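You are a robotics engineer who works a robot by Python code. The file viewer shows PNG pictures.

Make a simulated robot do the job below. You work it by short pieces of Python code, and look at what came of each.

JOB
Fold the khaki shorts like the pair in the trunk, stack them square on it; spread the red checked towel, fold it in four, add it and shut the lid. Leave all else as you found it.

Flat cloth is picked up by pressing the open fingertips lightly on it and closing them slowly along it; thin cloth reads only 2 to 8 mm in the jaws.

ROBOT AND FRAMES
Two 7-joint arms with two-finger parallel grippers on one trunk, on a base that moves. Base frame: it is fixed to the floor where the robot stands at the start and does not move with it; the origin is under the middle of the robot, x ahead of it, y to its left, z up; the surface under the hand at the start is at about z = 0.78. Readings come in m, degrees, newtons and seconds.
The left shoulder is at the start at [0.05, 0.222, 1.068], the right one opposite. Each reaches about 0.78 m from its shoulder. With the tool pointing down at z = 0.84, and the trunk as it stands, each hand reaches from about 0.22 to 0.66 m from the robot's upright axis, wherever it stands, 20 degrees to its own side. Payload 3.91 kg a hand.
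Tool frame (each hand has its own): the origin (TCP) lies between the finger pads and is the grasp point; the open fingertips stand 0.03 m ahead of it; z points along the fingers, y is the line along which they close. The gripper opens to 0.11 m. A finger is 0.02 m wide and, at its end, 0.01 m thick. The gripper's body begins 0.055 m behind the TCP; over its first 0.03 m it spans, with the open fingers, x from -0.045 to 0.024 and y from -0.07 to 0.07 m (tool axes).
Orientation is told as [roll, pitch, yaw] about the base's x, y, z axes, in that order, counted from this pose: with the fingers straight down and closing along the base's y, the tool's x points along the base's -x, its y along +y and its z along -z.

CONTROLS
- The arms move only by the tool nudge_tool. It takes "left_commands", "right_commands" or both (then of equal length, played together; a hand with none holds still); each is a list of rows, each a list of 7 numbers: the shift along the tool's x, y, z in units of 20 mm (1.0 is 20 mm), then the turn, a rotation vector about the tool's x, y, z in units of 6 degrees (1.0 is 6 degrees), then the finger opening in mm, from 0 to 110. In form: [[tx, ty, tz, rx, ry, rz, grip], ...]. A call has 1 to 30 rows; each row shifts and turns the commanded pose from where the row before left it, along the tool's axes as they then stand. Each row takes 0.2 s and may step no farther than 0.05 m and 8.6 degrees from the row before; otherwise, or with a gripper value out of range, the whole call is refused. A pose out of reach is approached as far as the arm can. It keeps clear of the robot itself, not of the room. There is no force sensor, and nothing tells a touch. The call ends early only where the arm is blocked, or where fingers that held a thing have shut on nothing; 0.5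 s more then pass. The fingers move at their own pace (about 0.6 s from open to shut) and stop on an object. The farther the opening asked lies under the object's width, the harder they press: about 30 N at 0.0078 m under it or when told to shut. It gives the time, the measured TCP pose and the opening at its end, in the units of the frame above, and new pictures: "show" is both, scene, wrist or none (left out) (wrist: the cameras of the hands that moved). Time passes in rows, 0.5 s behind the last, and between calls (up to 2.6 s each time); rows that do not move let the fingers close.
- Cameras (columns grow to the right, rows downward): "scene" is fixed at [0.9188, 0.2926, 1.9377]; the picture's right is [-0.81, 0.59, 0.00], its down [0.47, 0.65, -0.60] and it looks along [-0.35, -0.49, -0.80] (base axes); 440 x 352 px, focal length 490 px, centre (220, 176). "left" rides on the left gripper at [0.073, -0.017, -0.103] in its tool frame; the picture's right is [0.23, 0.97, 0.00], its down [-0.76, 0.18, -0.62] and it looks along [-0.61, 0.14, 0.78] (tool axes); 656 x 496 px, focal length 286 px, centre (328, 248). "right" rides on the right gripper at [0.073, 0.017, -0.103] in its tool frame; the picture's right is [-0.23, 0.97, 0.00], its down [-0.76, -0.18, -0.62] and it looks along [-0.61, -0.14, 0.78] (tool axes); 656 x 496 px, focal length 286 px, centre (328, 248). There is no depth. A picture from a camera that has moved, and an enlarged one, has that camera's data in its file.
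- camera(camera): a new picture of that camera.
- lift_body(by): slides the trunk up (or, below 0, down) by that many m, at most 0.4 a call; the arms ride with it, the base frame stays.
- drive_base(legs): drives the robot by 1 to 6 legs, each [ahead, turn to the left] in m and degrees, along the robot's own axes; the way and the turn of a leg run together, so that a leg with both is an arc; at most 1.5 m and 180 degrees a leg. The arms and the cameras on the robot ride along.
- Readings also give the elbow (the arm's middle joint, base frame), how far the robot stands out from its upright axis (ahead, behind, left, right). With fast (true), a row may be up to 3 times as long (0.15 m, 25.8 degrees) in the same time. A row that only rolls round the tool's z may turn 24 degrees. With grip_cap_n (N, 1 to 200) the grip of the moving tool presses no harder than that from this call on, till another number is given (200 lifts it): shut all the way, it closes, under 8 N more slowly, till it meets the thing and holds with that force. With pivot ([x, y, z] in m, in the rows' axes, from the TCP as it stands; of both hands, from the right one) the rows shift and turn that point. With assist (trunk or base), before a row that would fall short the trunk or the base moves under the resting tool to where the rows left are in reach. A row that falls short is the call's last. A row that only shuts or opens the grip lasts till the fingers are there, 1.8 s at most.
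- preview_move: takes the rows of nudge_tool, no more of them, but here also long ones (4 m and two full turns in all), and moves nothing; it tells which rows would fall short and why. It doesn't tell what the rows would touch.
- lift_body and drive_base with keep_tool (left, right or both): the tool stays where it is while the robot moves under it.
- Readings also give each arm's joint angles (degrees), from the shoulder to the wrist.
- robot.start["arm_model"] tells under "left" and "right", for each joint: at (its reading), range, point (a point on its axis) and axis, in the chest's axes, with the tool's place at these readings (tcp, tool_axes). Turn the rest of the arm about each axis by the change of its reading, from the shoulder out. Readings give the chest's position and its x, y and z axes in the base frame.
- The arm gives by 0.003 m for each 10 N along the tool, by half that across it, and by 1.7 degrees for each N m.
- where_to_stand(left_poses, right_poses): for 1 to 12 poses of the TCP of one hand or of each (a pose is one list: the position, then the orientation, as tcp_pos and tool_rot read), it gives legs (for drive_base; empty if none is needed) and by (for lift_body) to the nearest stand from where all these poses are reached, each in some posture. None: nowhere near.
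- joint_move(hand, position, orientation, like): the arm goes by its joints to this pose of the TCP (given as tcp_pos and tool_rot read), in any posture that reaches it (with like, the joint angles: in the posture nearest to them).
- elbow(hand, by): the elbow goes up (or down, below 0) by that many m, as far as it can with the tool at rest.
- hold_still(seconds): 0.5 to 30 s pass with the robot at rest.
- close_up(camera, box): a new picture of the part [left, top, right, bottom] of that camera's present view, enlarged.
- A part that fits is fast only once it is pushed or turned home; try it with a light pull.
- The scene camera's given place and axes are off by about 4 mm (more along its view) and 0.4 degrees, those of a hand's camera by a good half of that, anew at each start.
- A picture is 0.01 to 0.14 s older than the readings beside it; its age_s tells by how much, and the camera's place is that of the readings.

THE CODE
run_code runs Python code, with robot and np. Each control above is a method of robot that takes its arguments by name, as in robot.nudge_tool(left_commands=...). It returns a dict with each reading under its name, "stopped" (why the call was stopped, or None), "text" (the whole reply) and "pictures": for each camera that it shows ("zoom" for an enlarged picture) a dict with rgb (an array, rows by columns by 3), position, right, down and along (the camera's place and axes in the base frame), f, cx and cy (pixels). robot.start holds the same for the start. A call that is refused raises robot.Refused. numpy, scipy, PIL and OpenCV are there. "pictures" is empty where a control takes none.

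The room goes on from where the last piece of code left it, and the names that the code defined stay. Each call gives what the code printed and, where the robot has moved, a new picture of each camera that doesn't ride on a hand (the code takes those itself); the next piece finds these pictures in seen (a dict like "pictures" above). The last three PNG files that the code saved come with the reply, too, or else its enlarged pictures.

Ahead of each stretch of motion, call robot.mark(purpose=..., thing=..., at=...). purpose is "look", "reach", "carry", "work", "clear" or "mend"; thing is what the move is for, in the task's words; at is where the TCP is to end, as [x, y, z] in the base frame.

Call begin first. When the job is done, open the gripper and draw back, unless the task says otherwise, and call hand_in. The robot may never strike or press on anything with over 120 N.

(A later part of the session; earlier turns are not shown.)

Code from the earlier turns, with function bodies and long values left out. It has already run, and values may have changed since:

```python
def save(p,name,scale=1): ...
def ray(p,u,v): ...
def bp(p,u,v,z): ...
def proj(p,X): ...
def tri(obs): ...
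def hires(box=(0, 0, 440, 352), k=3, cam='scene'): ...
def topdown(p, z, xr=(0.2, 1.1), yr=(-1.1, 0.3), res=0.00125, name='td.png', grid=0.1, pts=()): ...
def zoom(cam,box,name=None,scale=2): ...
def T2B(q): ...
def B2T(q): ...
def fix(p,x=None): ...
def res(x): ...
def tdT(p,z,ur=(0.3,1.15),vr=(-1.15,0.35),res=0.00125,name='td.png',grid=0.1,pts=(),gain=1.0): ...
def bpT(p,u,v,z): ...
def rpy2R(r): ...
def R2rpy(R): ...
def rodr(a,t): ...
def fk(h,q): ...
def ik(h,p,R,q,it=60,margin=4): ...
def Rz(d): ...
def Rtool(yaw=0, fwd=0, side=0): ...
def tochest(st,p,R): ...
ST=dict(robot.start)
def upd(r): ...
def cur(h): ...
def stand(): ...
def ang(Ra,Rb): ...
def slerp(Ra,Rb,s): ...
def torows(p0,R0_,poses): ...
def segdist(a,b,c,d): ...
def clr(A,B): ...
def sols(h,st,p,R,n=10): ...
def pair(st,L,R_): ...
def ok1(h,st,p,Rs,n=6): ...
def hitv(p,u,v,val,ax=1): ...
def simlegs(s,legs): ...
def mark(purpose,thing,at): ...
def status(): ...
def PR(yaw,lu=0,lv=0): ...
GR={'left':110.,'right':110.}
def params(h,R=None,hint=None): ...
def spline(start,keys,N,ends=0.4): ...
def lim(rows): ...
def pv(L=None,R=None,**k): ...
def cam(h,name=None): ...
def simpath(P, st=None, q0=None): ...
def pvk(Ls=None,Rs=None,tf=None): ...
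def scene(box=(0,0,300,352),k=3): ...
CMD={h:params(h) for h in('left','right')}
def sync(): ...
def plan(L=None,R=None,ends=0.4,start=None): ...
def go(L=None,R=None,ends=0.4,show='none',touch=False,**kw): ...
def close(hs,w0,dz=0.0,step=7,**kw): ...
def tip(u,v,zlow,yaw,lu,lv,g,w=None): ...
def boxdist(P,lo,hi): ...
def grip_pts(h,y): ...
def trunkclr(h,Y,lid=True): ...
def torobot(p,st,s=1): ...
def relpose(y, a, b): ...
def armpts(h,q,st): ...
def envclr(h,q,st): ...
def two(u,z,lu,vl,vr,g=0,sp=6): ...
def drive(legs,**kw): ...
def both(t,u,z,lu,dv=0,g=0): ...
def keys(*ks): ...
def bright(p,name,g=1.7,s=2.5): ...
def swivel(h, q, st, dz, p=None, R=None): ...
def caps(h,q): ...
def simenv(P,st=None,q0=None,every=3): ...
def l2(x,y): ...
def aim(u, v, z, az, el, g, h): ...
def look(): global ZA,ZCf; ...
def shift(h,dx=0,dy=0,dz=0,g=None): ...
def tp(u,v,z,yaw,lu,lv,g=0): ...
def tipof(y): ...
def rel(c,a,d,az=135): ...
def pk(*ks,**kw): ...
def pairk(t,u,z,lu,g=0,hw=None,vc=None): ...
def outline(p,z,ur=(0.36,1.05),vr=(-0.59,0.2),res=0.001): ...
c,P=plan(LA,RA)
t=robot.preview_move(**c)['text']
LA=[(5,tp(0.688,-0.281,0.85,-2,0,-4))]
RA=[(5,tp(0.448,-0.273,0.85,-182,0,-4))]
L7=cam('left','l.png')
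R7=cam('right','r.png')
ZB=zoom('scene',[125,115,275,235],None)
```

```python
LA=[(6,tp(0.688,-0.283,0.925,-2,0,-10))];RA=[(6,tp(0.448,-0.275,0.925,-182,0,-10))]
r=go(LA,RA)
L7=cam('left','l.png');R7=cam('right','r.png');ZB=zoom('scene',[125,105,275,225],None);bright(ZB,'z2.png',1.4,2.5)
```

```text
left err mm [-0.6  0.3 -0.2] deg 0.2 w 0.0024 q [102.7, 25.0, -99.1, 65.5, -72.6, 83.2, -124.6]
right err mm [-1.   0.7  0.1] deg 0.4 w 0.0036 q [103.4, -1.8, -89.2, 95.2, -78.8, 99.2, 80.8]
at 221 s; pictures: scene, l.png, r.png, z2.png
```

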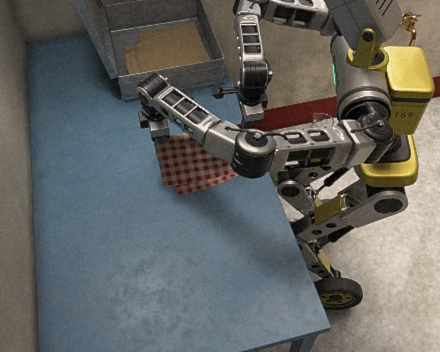

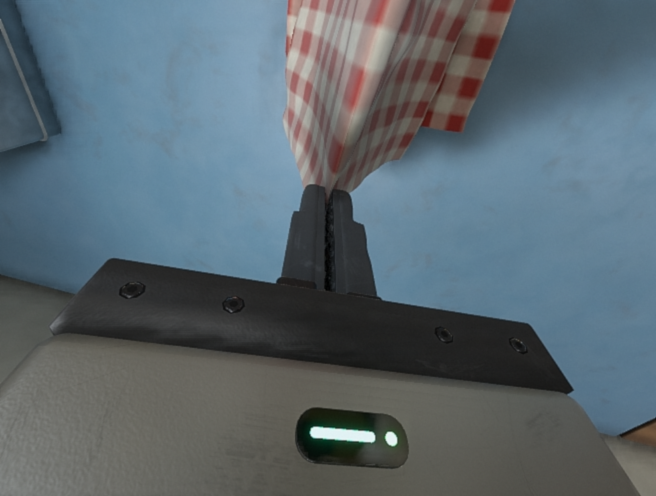

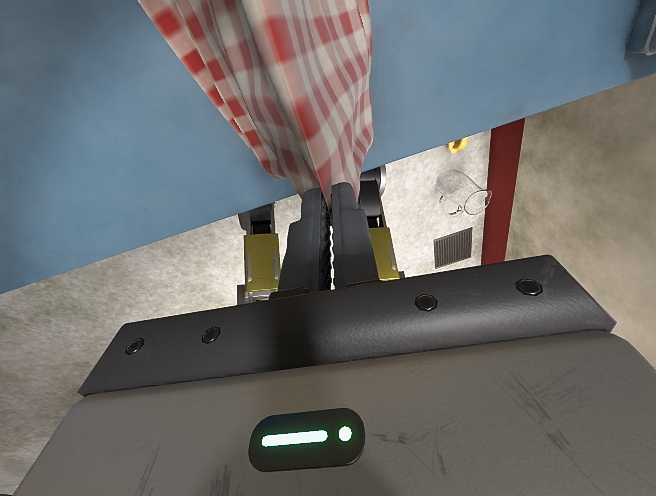

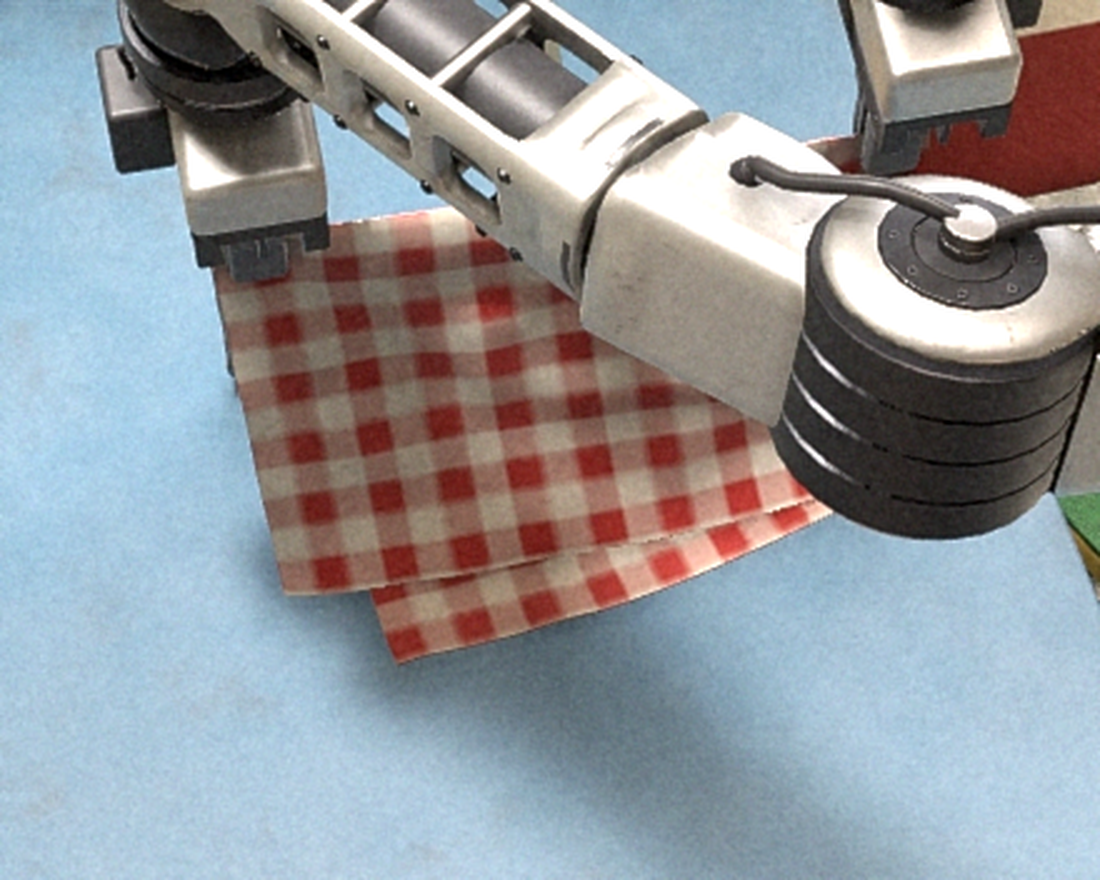

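```python
print('inner corner',bpT(L7,462,131,0.782).round(3))
mark('mend','red checked towel',[0.665,-0.28,0.90])
y=CMD['left'].copy();y[6]=54
r=go([(3,y)])
L7=cam('left','l.png');R7=cam('right','r.png');ZB=zoom('scene',[125,105,275,225],None);ZBf=fix(ZB);bright(ZB,'z2.png',1.4,2.5)
```

```text
inner corner [ 0.665 -0.191  0.782]
left err mm [-0.1  0.1 -0.4] deg 0.5 w 0.0536 q [102.8, 25.3, -99.2, 66.3, -73.0, 82.6, -124.2]
at 222 s; pictures: scene, l.png, r.png, z2.png
```

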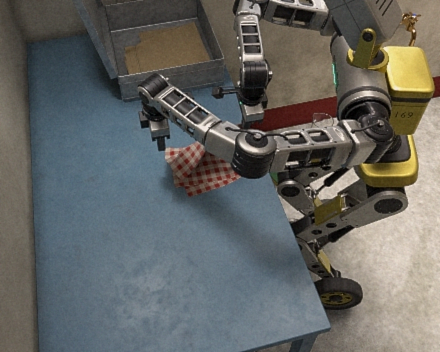

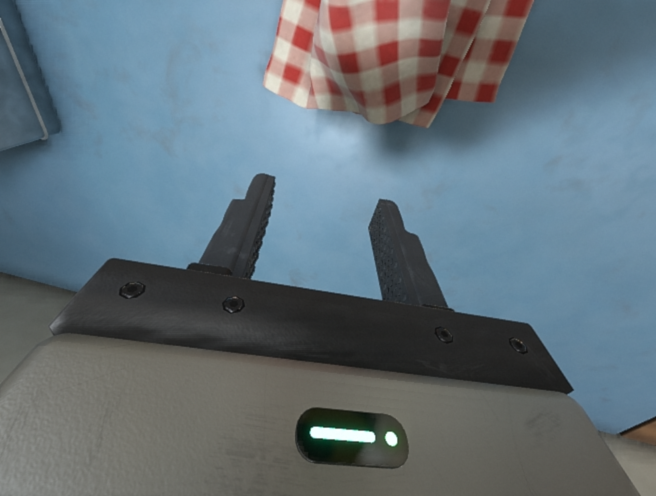

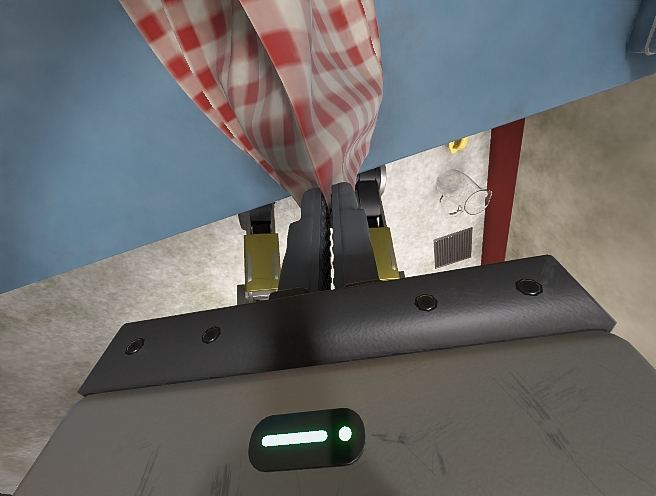

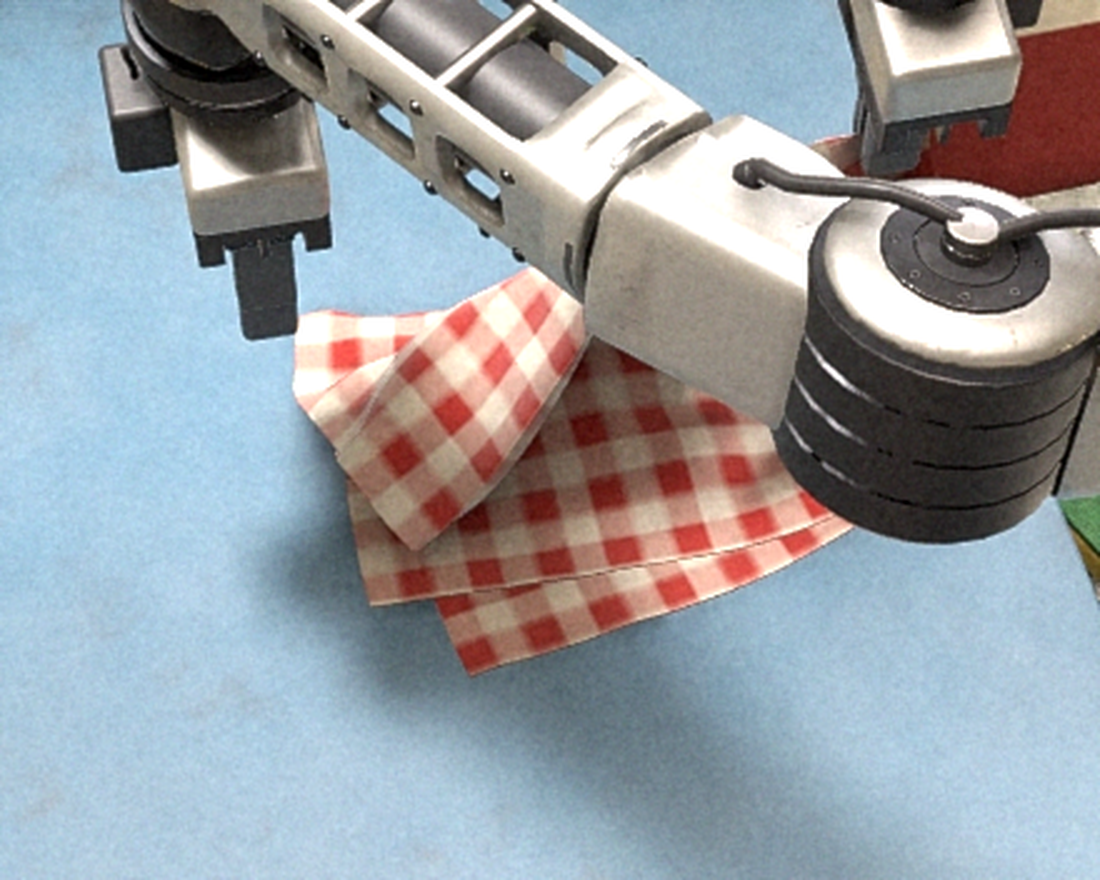

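```python
RA=[(9,tp(0.44,-0.276,0.825,-182,0,0,0))]
LA=[(9,tp(0.60,-0.13,0.93,45,0,0,50))]
c,P=plan(LA,RA);t=robot.preview_move(**c)['text'];print(t,lim(c['left_commands']))
if t.startswith('every'):
    mark('mend','red checked towel',RA[0][1][:3])
    r=go(LA,RA)
    L7=cam('left','l.png');R7=cam('right','r.png');ZB=zoom('scene',[140,115,290,235],None);ZBf=fix(ZB);bright(ZB,'z2.png',1.4,2.5)
```

```text
every row is in reach (np.float64(0.0247), np.float64(6.94))
left err mm [ 0.1 -0.1 -0.1] deg 0.4 w 0.0506 q [113.1, 52.5, -105.3, 103.0, -75.5, 90.2, -68.1]
right err mm [ 0.  -0.2 -1. ] deg 0.1 w 0.0036 q [91.0, 5.7, -96.2, 103.4, -90.3, 83.7, 81.6]
at 225 s; pictures: scene, l.png, r.png, z2.png
```

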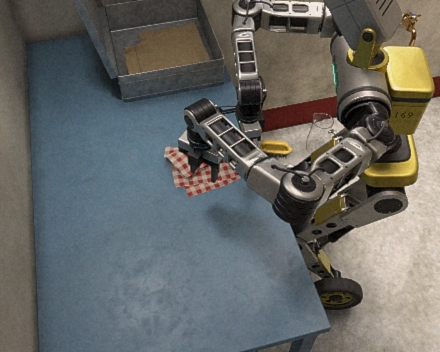

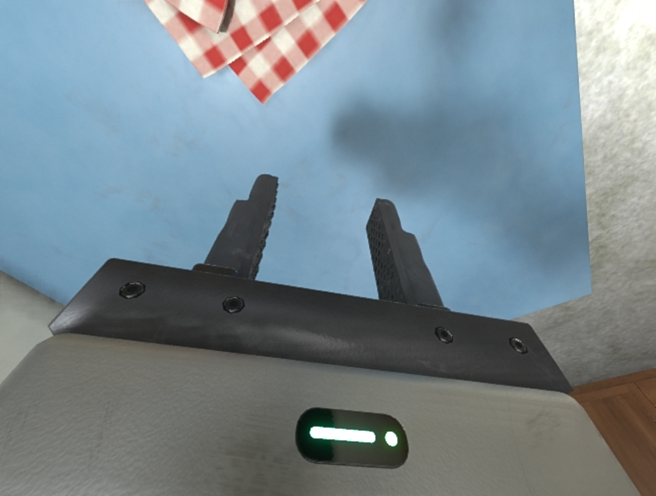

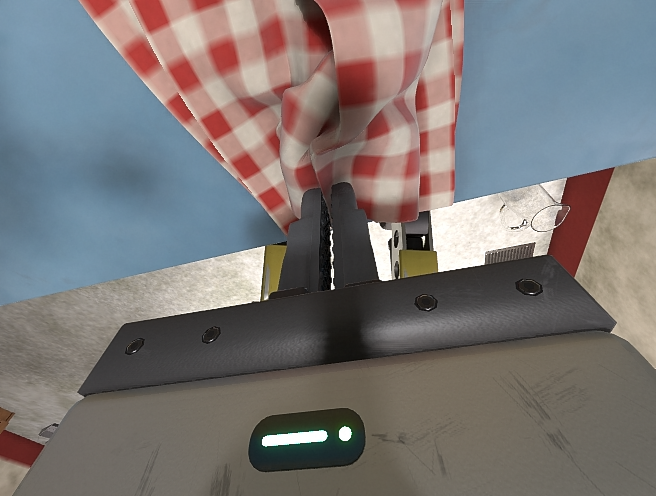

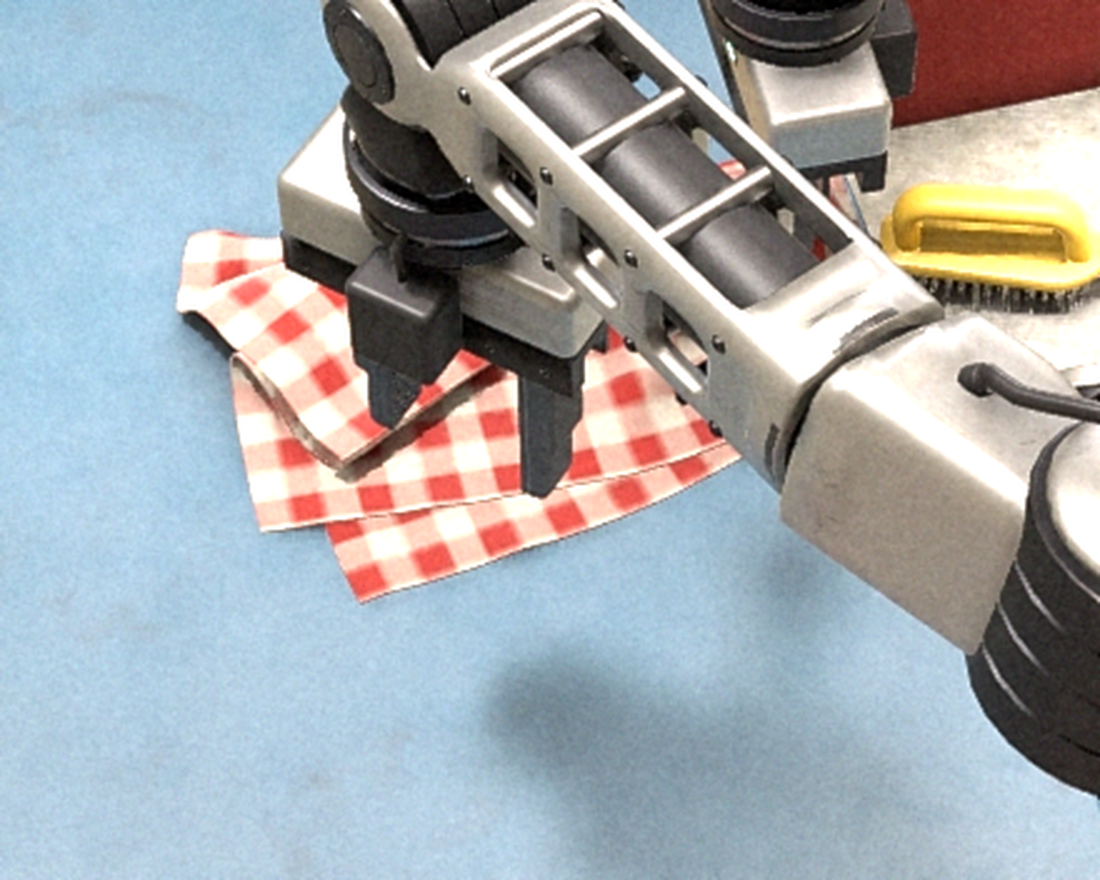

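```python
import inspect
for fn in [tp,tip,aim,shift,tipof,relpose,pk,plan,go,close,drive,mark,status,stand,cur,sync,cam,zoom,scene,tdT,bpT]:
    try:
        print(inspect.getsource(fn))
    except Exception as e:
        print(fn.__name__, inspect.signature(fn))
status()
ps=scene()
tdT(ps,0.785,(0.33,0.80),(-0.60,0.05),0.0007,'td.png',True)
pl=cam('left','l.png'); pr=cam('right','r.png')
```

```text
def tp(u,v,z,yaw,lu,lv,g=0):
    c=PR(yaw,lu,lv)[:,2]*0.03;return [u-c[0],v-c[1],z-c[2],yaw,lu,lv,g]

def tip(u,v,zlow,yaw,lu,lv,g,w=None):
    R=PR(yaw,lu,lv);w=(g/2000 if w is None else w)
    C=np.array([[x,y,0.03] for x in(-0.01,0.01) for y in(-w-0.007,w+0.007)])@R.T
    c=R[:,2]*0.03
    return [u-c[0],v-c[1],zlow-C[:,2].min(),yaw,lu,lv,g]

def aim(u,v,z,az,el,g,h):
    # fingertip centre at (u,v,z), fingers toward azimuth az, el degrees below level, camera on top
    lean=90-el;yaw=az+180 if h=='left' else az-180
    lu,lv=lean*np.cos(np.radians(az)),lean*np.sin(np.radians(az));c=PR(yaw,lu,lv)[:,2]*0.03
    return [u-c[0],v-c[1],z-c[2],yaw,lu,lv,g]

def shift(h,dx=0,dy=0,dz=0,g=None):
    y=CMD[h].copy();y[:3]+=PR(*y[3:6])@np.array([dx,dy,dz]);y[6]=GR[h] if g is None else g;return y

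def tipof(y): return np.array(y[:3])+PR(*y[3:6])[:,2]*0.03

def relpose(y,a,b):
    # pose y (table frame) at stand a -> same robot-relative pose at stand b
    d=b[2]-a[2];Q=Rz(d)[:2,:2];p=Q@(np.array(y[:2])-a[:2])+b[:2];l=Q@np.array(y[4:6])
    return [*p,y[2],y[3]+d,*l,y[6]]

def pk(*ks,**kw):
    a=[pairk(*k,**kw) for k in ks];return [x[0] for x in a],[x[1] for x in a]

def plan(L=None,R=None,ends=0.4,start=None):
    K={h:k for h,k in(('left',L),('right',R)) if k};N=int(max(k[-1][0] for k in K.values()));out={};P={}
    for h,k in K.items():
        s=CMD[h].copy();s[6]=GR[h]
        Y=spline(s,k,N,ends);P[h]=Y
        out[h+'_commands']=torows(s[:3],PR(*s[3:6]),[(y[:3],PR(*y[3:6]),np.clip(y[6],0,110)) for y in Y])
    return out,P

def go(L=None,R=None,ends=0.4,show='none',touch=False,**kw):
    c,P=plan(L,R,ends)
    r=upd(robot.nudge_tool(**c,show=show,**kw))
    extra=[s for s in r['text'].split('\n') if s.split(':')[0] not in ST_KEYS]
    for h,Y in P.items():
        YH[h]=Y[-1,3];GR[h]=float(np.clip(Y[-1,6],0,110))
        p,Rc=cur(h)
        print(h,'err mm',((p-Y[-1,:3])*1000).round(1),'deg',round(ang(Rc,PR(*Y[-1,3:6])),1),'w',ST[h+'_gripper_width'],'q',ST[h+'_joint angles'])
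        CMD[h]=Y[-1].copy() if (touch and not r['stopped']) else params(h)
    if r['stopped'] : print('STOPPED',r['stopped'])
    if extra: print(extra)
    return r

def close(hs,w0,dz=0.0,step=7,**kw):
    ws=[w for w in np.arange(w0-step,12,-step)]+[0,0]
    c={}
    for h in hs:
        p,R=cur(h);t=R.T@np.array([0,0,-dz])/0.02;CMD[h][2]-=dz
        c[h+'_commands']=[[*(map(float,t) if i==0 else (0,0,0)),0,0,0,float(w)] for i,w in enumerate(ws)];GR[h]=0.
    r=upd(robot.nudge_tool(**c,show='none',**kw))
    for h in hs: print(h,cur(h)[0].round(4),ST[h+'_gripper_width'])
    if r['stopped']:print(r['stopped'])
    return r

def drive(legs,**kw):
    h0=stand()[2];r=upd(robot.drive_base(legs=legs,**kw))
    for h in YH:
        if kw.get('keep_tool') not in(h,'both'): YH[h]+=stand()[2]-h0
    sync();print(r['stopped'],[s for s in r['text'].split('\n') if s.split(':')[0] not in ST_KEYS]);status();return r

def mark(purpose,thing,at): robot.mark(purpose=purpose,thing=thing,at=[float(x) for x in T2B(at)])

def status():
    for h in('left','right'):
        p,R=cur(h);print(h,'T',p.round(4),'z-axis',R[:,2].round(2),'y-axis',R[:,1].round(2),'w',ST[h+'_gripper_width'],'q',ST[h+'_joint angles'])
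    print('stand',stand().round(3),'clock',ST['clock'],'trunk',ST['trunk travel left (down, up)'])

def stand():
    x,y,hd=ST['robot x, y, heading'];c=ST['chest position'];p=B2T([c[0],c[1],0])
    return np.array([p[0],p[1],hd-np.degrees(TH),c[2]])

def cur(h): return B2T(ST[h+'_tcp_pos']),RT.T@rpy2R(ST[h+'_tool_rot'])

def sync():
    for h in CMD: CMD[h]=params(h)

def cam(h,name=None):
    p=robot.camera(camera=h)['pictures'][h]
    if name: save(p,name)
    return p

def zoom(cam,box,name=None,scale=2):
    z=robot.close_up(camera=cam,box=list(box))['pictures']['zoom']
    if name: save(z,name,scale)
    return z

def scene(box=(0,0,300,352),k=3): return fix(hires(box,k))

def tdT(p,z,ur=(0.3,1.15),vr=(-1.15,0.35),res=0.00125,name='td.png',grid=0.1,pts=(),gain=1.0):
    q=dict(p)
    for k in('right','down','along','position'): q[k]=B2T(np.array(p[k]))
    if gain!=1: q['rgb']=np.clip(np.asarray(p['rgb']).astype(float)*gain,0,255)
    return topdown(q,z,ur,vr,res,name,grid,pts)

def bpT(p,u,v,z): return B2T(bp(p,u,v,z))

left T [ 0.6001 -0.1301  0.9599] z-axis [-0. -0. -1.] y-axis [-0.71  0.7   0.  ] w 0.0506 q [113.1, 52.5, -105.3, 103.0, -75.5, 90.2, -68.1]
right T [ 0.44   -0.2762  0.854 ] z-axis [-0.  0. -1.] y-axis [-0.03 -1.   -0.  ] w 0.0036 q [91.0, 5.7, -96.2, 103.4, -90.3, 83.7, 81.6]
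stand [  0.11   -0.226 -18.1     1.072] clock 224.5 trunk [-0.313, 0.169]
at 225 s; pictures: td.png, l.png, r.png
```

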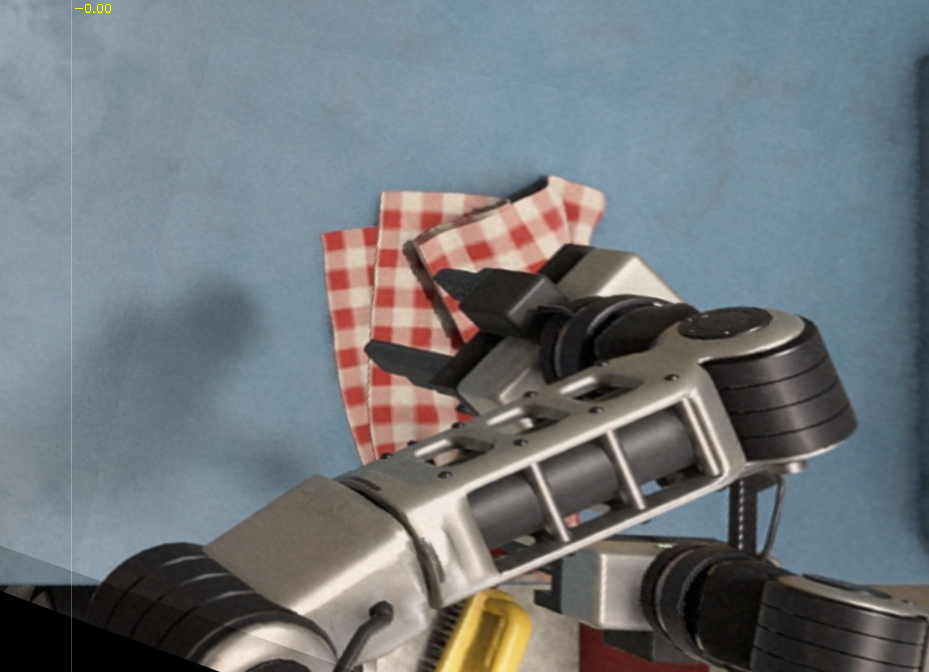

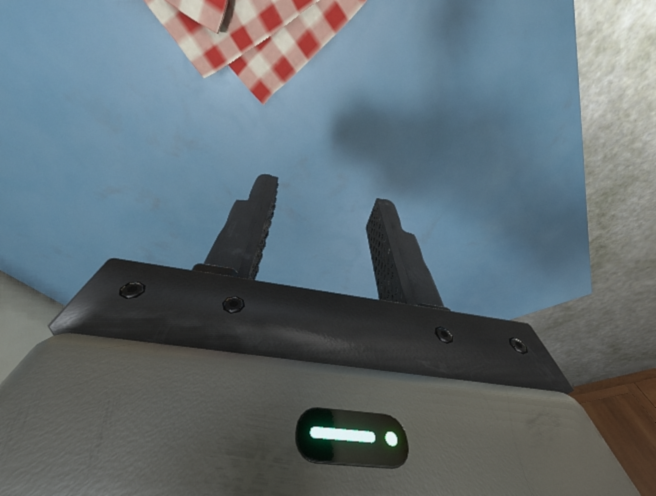

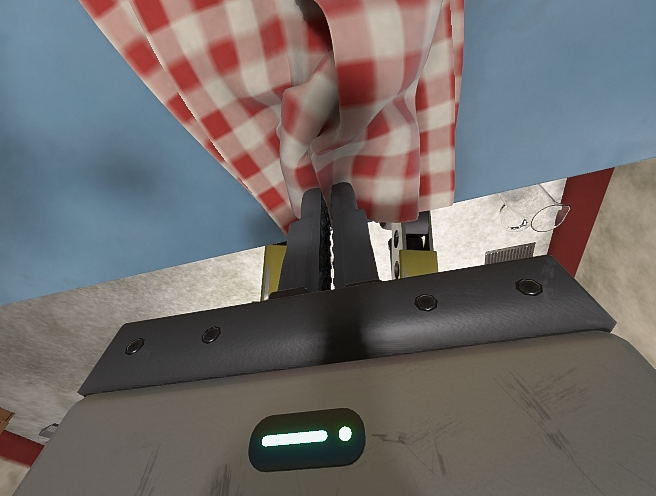

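```python
z=zoom('right',(200,60,500,290),'zr.png',1)
print(z['rgb'].shape)
tdT(pr,0.782,(0.34,0.60),(-0.42,-0.16),0.0004,'tdr.png',0.02)
for xy in [(287,228),(455,205),(415,220),(80,0),(200,140)]:
    print(xy,bpT(pr,*xy,0.782).round(3))
```

```text
(496, 656, 3)
(287, 228) [ 0.403 -0.234  0.782]
(455, 205) [ 0.391 -0.354  0.782]
(415, 220) [ 0.385 -0.326  0.782]
(80, 0) [ 0.549 -0.185  0.782]
(200, 140) [ 0.477 -0.205  0.782]
at 225 s; pictures: zr.png, tdr.png
```

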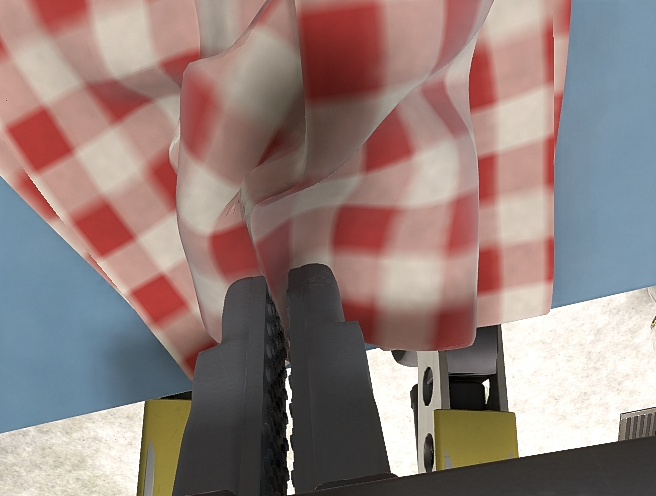

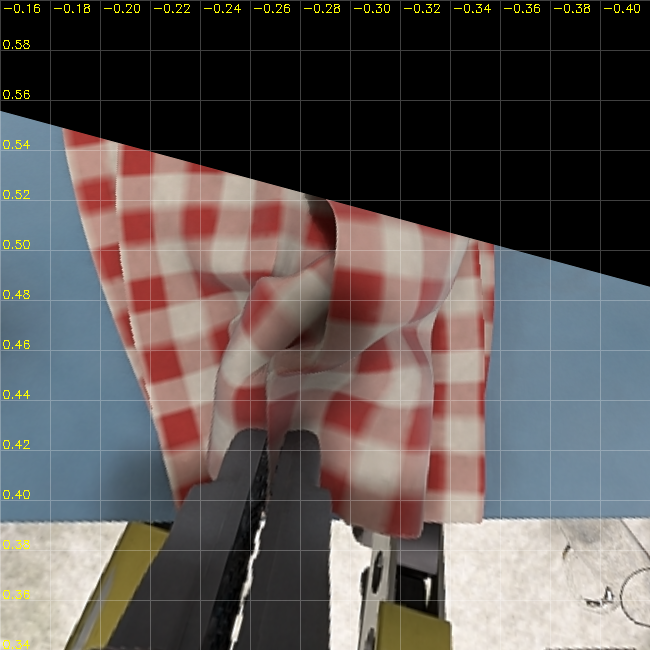

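```python
print([ (j['range']) for j in robot.start['arm_model']['left']['joints']] if 'joints' in robot.start['arm_model']['left'] else robot.start['arm_model']['left'].keys())
RA=[(4,tp(0.47,-0.33,0.835,-172,0,0,0)),(10,tp(0.525,-0.445,0.815,-150,0,0,0))]
LA=[(10,tp(0.46,-0.20,0.90,100,0,0,45))]
c,P=plan(LA,RA);print(robot.preview_move(**c)['text'],lim(c['left_commands']),lim(c['right_commands']))
q=simenv(P)
for yaw in (90,105,120):
    y=tip(0.44,-0.31,0.779,yaw,0,0,45)
    print(yaw,ik('left',*tochest(stand(),y[:3],PR(*y[3:6])),q['left'],margin=1))
```

```text
dict_keys(['at', 'range', 'point', 'axis', 'slides', 'tcp', 'tool_axes'])
every row is in reach (np.float64(0.0205), np.float64(7.05)) (np.float64(0.026), np.float64(4.44))
3 e0.000 aa0.041 body 0.231 0.170 L [0.418, 0.377, 0.742] R [0.328, 0.121, 0.338] [114, 52, -106, 111, -75, 88, -47] [92, 11, -96, 102, -89, 85, 68]
6 e0.000 aa0.039 body 0.169 0.196 L [0.406, 0.345, 0.711] R [0.277, 0.125, 0.305] [115, 49, -107, 120, -75, 84, -14] [92, 19, -96, 99, -89, 84, 47]
9 e0.000 aa0.084 body 0.126 0.206 L [0.405, 0.325, 0.694] R [0.224, 0.088, 0.28] [116, 44, -108, 127, -74, 80, 14] [90, 24, -97, 93, -90, 83, 22]
10 e0.000 aa0.095 body 0.119 0.207 L [0.406, 0.322, 0.691] R [0.214, 0.076, 0.277] [116, 43, -108, 128, -74, 79, 19] [90, 25, -97, 91, -90, 83, 18]
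90 (array([  99.53665482,   16.45040789, -114.0748435 ,  112.39099749,
        -89.36218849,   66.83592855,   21.95593832]), np.float64(0.00023692068350033644))
105 (array([ 100.20867722,   16.16127663, -114.75947553,  112.39465696,
        -88.88818671,   66.10300846,   36.94122478]), np.float64(0.00027689707837201674))
120 (array([ 100.64551533,   15.92861372, -115.21926389,  112.36004764,
        -88.59036922,   65.64525375,   51.94165468]), np.float64(8.744745053958685e-06))
at 225 s; pictures: scene
```

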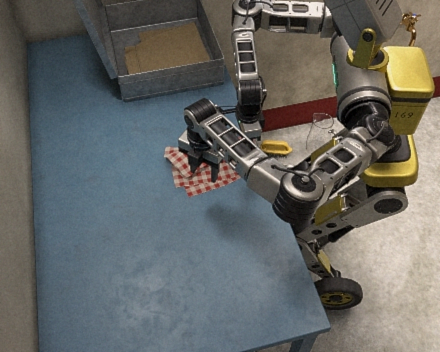

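```python
mark('mend','red checked towel',[0.525,-0.445,0.845])
RA=[(4,tp(0.47,-0.335,0.835,-176,0,0,0)),(10,tp(0.525,-0.445,0.815,-160,0,0,0))]
LA=[(4,tp(0.555,-0.135,0.925,66,0,0,48)),(10,tp(0.46,-0.21,0.89,102,0,0,45))]
go(LA,RA)
pl=cam('left','l.png');pr=cam('right','r.png')
tdT(pl,0.782,(0.34,0.75),(-0.55,-0.12),0.0006,'tdl.png',0.05)
```

```text
left err mm [-0.5 -0.1  1.3] deg 0.2 w 0.0446 q [115.2, 40.3, -108.5, 126.9, -75.4, 77.5, 21.6]
right err mm [ 0.8  0.6 -0.2] deg 0.2 w 0.0036 q [89.8, 25.2, -96.8, 90.9, -90.3, 83.2, 27.9]
at 227 s; pictures: scene, l.png, r.png, tdl.png
```

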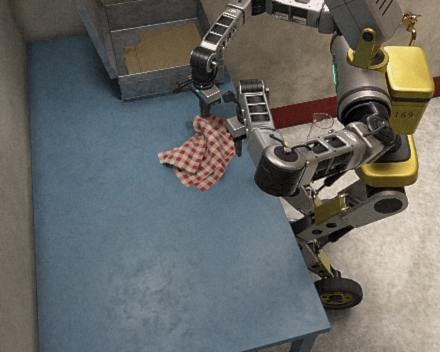

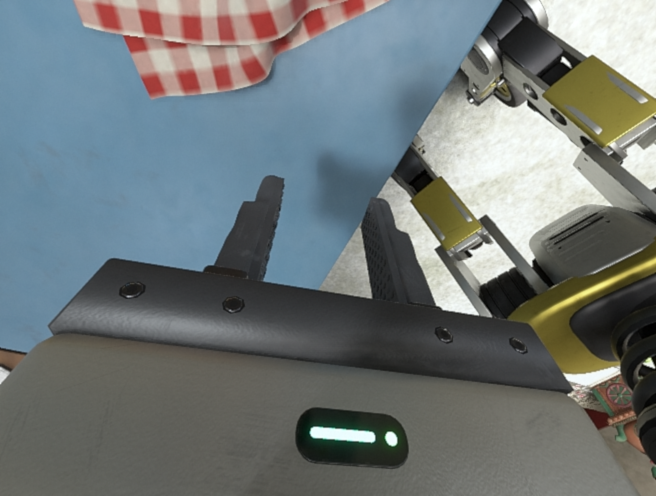

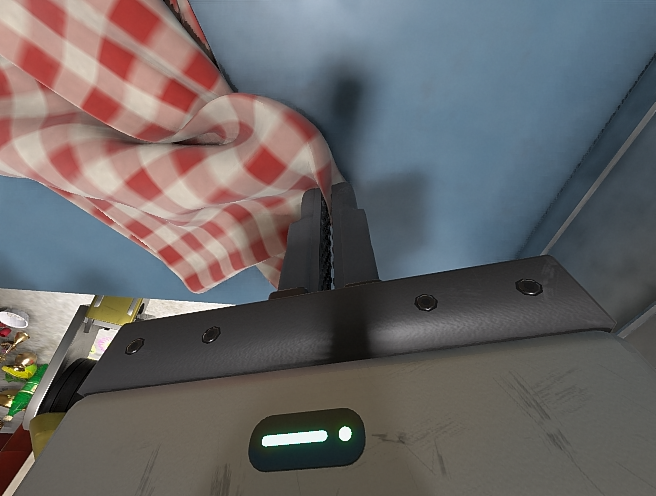

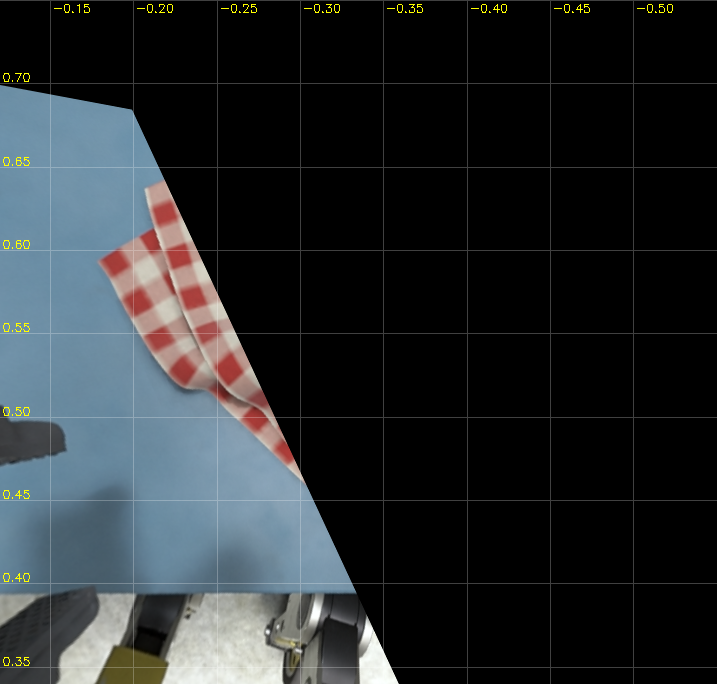

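```python
ps=scene()
tdT(ps,0.783,(0.34,0.78),(-0.55,-0.12),0.0006,'td.png',0.05)
tdT(pr,0.782,(0.34,0.62),(-0.50,-0.22),0.0004,'tdr.png',0.02)
z=zoom('right',(60,140,340,350),'zr.png',1)
```

```text
at 227 s; pictures: td.png, tdr.png, zr.png
```

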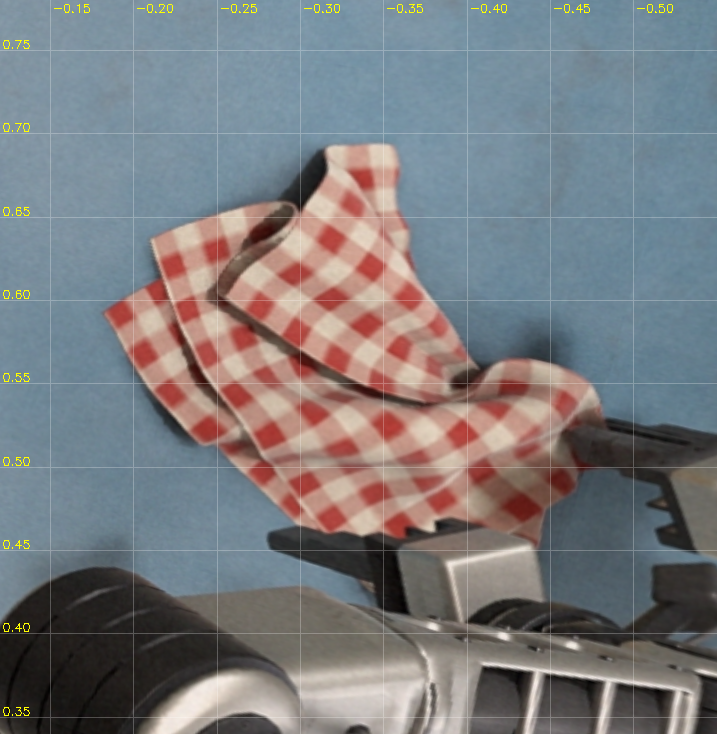

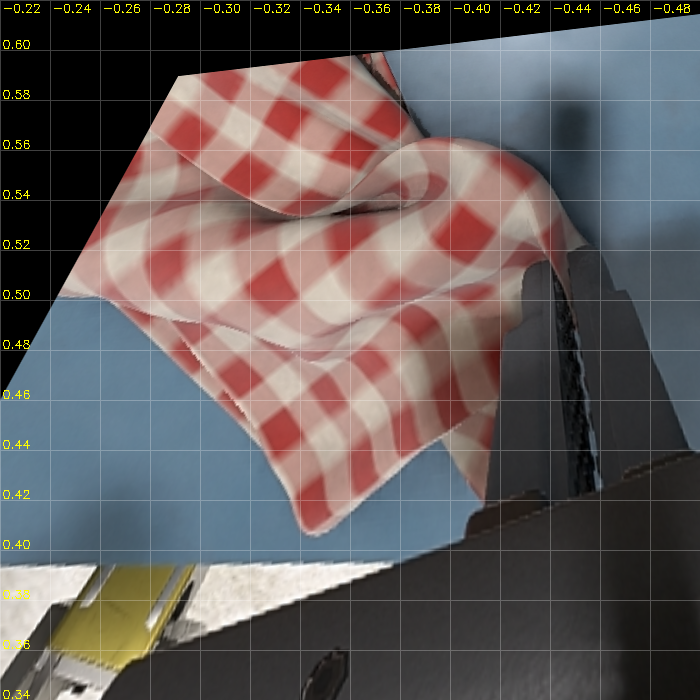

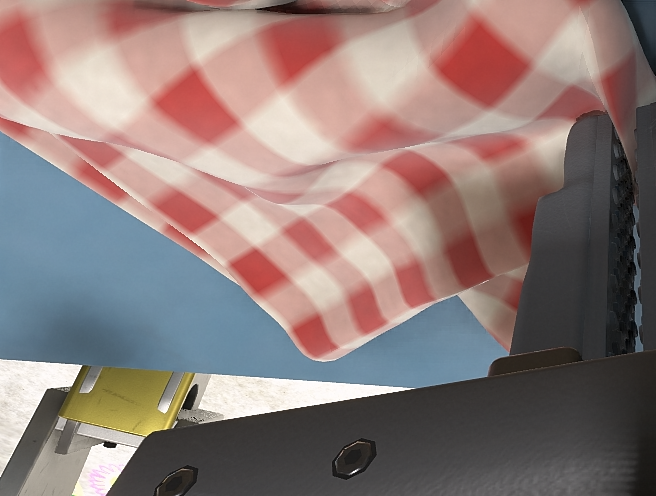

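```python
n=np.array([0.79,0.61]);d=np.array([0.61,-0.79])
C0=np.array([0.407,-0.344]);Pc=C0+0.016*d
RA=[(2,tp(0.525,-0.445,0.818,-160,0,0,30)),(5,tp(0.535,-0.465,0.89,-146,0,0,40)),(11,tp(0.55,-0.50,0.97,-112,0,0,40))]
LA=[(3,tp(0.455,-0.22,0.888,104,0,0,45)),(8,tp(0.43,-0.31,0.855,120,1,1,40)),(11,tp(*Pc,0.815,127,*(2*n),40))]
c,P=plan(LA,RA);print(robot.preview_move(**c)['text'],lim(c['left_commands']),lim(c['right_commands']))
q=simenv(P,every=2)
print(robot.start['arm_model']['left']['range'])
```

```text
every row is in reach (np.float64(0.0244), np.float64(3.84)) (np.float64(0.0315), np.float64(6.79))
2 e0.000 aa0.081 body 0.122 0.207 L [0.394, 0.305, 0.677] R [0.203, 0.076, 0.277] [115, 39, -109, 127, -76, 77, 24] [90, 25, -97, 91, -90, 83, 28]
4 e0.000 aa0.064 body 0.122 0.209 L [0.385, 0.291, 0.664] R [0.205, 0.09, 0.273] [114, 36, -109, 126, -76, 76, 29] [94, 26, -94, 90, -86, 88, 17]
6 e0.000 aa0.044 body 0.129 0.209 L [0.362, 0.254, 0.63] R [0.203, 0.106, 0.272] [113, 26, -109, 121, -77, 74, 41] [98, 27, -91, 87, -83, 93, 2]
8 e0.000 aa0.048 body 0.135 0.209 L [0.341, 0.214, 0.594] R [0.192, 0.103, 0.272] [110, 16, -109, 115, -78, 72, 52] [101, 27, -89, 83, -81, 97, -15]
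10 e0.000 aa0.070 body 0.142 0.209 L [0.324, 0.175, 0.563] R [0.185, 0.106, 0.273] [107, 8, -111, 109, -80, 69, 60] [102, 27, -88, 80, -80, 99, -29]
11 e0.000 aa0.070 body 0.145 0.209 L [0.319, 0.163, 0.553] R [0.182, 0.108, 0.274] [106, 5, -112, 107, -81, 68, 62] [103, 27, -88, 78, -80, 100, -33]
[[-66.0, 170.0], [-23.0, 147.0], [-147.0, 147.0], [2.0, 144.0], [-164.0, 164.0], [-115.0, 115.0], [-172.0, 172.0]]
at 227 s; pictures: scene
```

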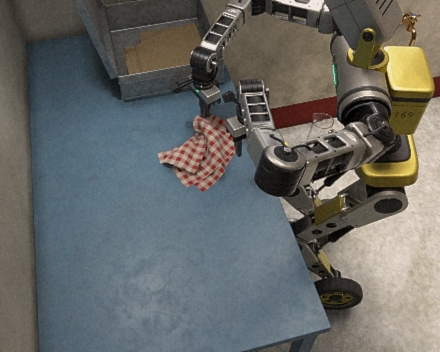

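```python
mark('mend','red checked towel',[*Pc,0.81])
go(LA,RA)
pl=cam('left','l.png');pr=cam('right','r.png')
tdT(pl,0.783,(0.35,0.55),(-0.47,-0.27),0.0003,'tdl.png',0.02)
```

```text
left err mm [ 0.7 -0.2 -0.4] deg 0.2 w 0.0416 q [105.7, 5.2, -111.6, 106.7, -80.6, 68.6, 61.7]
right err mm [-0.1 -0.2  0.7] deg 0.4 w 0.0388 q [102.7, 26.6, -86.8, 78.4, -80.5, 100.9, -33.4]
at 230 s; pictures: scene, l.png, r.png, tdl.png
```

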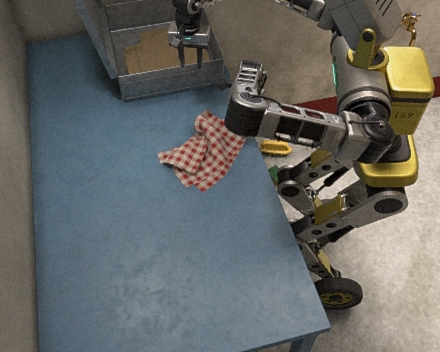

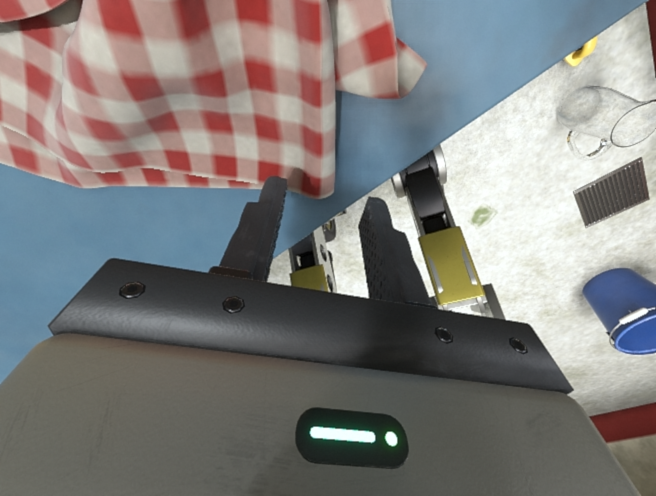

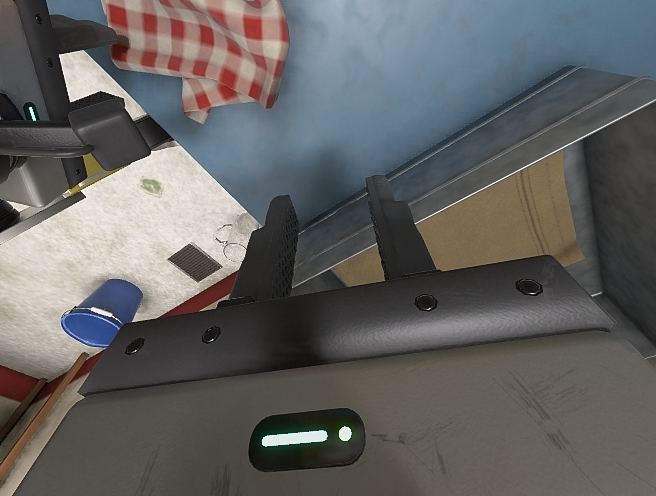

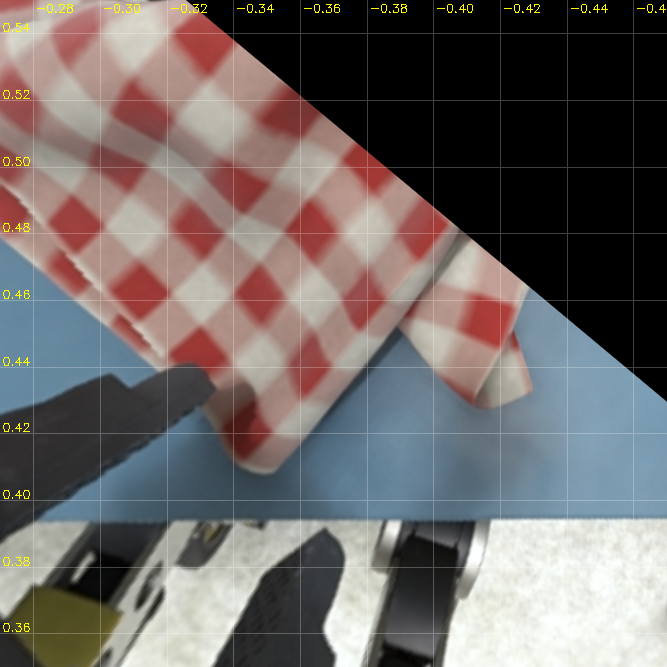

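```python
def scoop(hs,w0,step=7,frac=1.0,wend=4,**kw):
    # hs: {hand: sign of tool y on which the resting finger is}
    ws=[w for w in np.arange(w0-step,12,-step)]+[0,0];c={}
    for h,s in hs.items():
        rows=[];prev=w0;tot=0
        for w in ws:
            dy=s*frac*(prev-max(w,wend))/2000;prev=max(w,wend);tot+=dy
            rows.append([0,float(dy/0.02),0,0,0,0,float(w)])
        c[h+'_commands']=rows;CMD[h]=shift(h,0,tot,0,0);GR[h]=0.
    r=upd(robot.nudge_tool(**c,show='none',**kw))
    for h in hs: print(h,cur(h)[0].round(4),ST[h+'_gripper_width'])
    if r['stopped']:print(r['stopped'])
    return r
n=np.array([0.69,0.72]);Pc=np.array([0.425,-0.359])
go([(3,tip(*Pc,0.7785,134,*(2*n),40))],touch=True)
scoop({'left':-1},40)
pl=cam('left','l.png');pr=cam('right','r.png')
```

```text
left err mm [-0.   0.5  2.1] deg 0.3 w 0.0416 q [103.0, 3.7, -115.9, 104.2, -83.6, 64.7, 68.1]
left [ 0.4365 -0.3481  0.8124] 0.0086
at 232 s; pictures: scene, l.png, r.png
```

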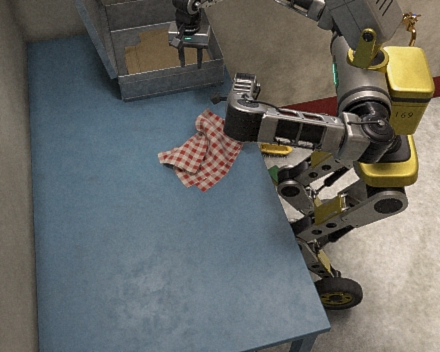

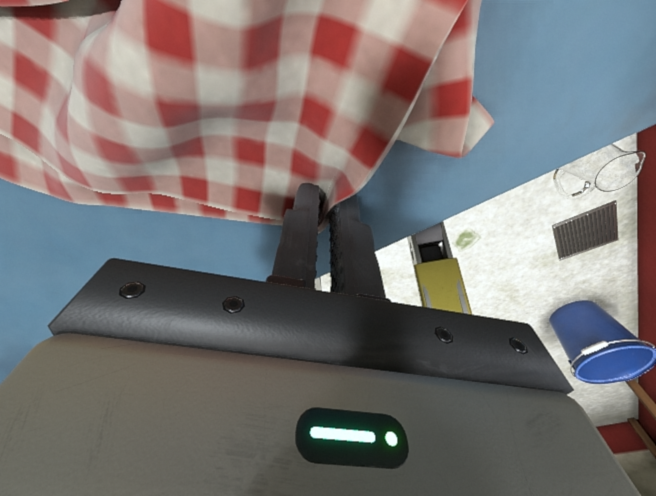

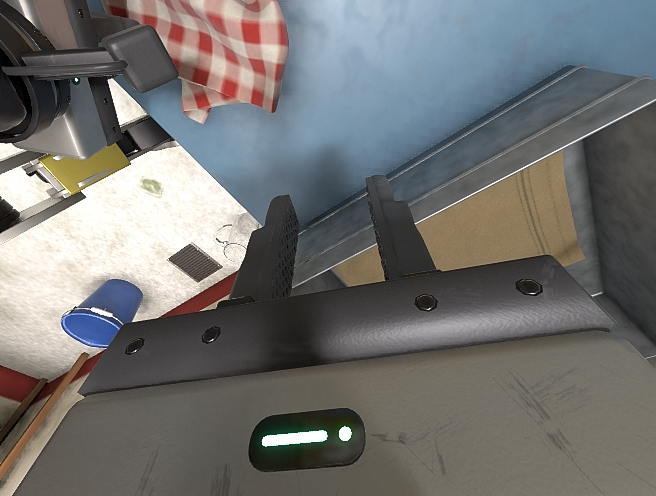

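```python
LA=[(2,tp(0.44,-0.343,0.81,131,0,0,0)),(7,tp(0.485,-0.235,0.885,108,0,0,0)),(15,tp(0.58,-0.06,0.89,78,0,0,0))]
RA=[(5,tp(0.545,-0.497,0.965,-112,0,0,40)),(15,tp(0.47,-0.40,0.885,-110,0,0,40))]
c,P=plan(LA,RA);print(robot.preview_move(**c)['text'],lim(c['left_commands']),lim(c['right_commands']))
q=simenv(P,every=3)
mark('mend','red checked towel',[0.58,-0.06,0.92])
go(LA,RA)
pl=cam('left','l.png');pr=cam('right','r.png')
ps=scene();tdT(ps,0.783,(0.34,0.78),(-0.50,0.02),0.0006,'td.png',0.05)
```

```text
every row is in reach (np.float64(0.0334), np.float64(5.36)) (np.float64(0.0198), np.float64(0.28))
3 e0.000 aa0.073 body 0.161 0.209 L [0.31, 0.193, 0.581] R [0.184, 0.108, 0.273] [108, 13, -112, 109, -79, 68, 56] [102, 27, -87, 79, -81, 101, -33]
6 e0.000 aa0.088 body 0.155 0.210 L [0.346, 0.267, 0.64] R [0.191, 0.108, 0.27] [114, 30, -110, 117, -75, 74, 32] [102, 27, -87, 82, -81, 100, -31]
9 e0.000 aa0.089 body 0.169 0.212 L [0.384, 0.329, 0.704] R [0.218, 0.12, 0.267] [115, 46, -112, 120, -76, 79, 7] [100, 28, -88, 91, -81, 97, -24]
12 e0.000 aa0.113 body 0.215 0.210 L [0.432, 0.397, 0.776] R [0.257, 0.15, 0.27] [116, 60, -114, 118, -79, 83, -21] [97, 27, -89, 100, -83, 93, -14]
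15 e0.000 aa0.144 body 0.250 0.189 L [0.469, 0.445, 0.825] R [0.284, 0.153, 0.276] [117, 67, -115, 113, -80, 86, -40] [96, 26, -90, 105, -84, 91, -8]
left err mm [-0.3  1.3 -0.4] deg 0.3 w 0.0028 q [116.4, 67.0, -114.1, 112.9, -80.4, 86.3, -40.5]
right err mm [-0.1  0.4 -0.2] deg 0.4 w 0.0388 q [96.4, 25.8, -91.1, 105.6, -84.2, 90.0, -7.8]
at 236 s; pictures: scene, l.png, r.png, td.png
```

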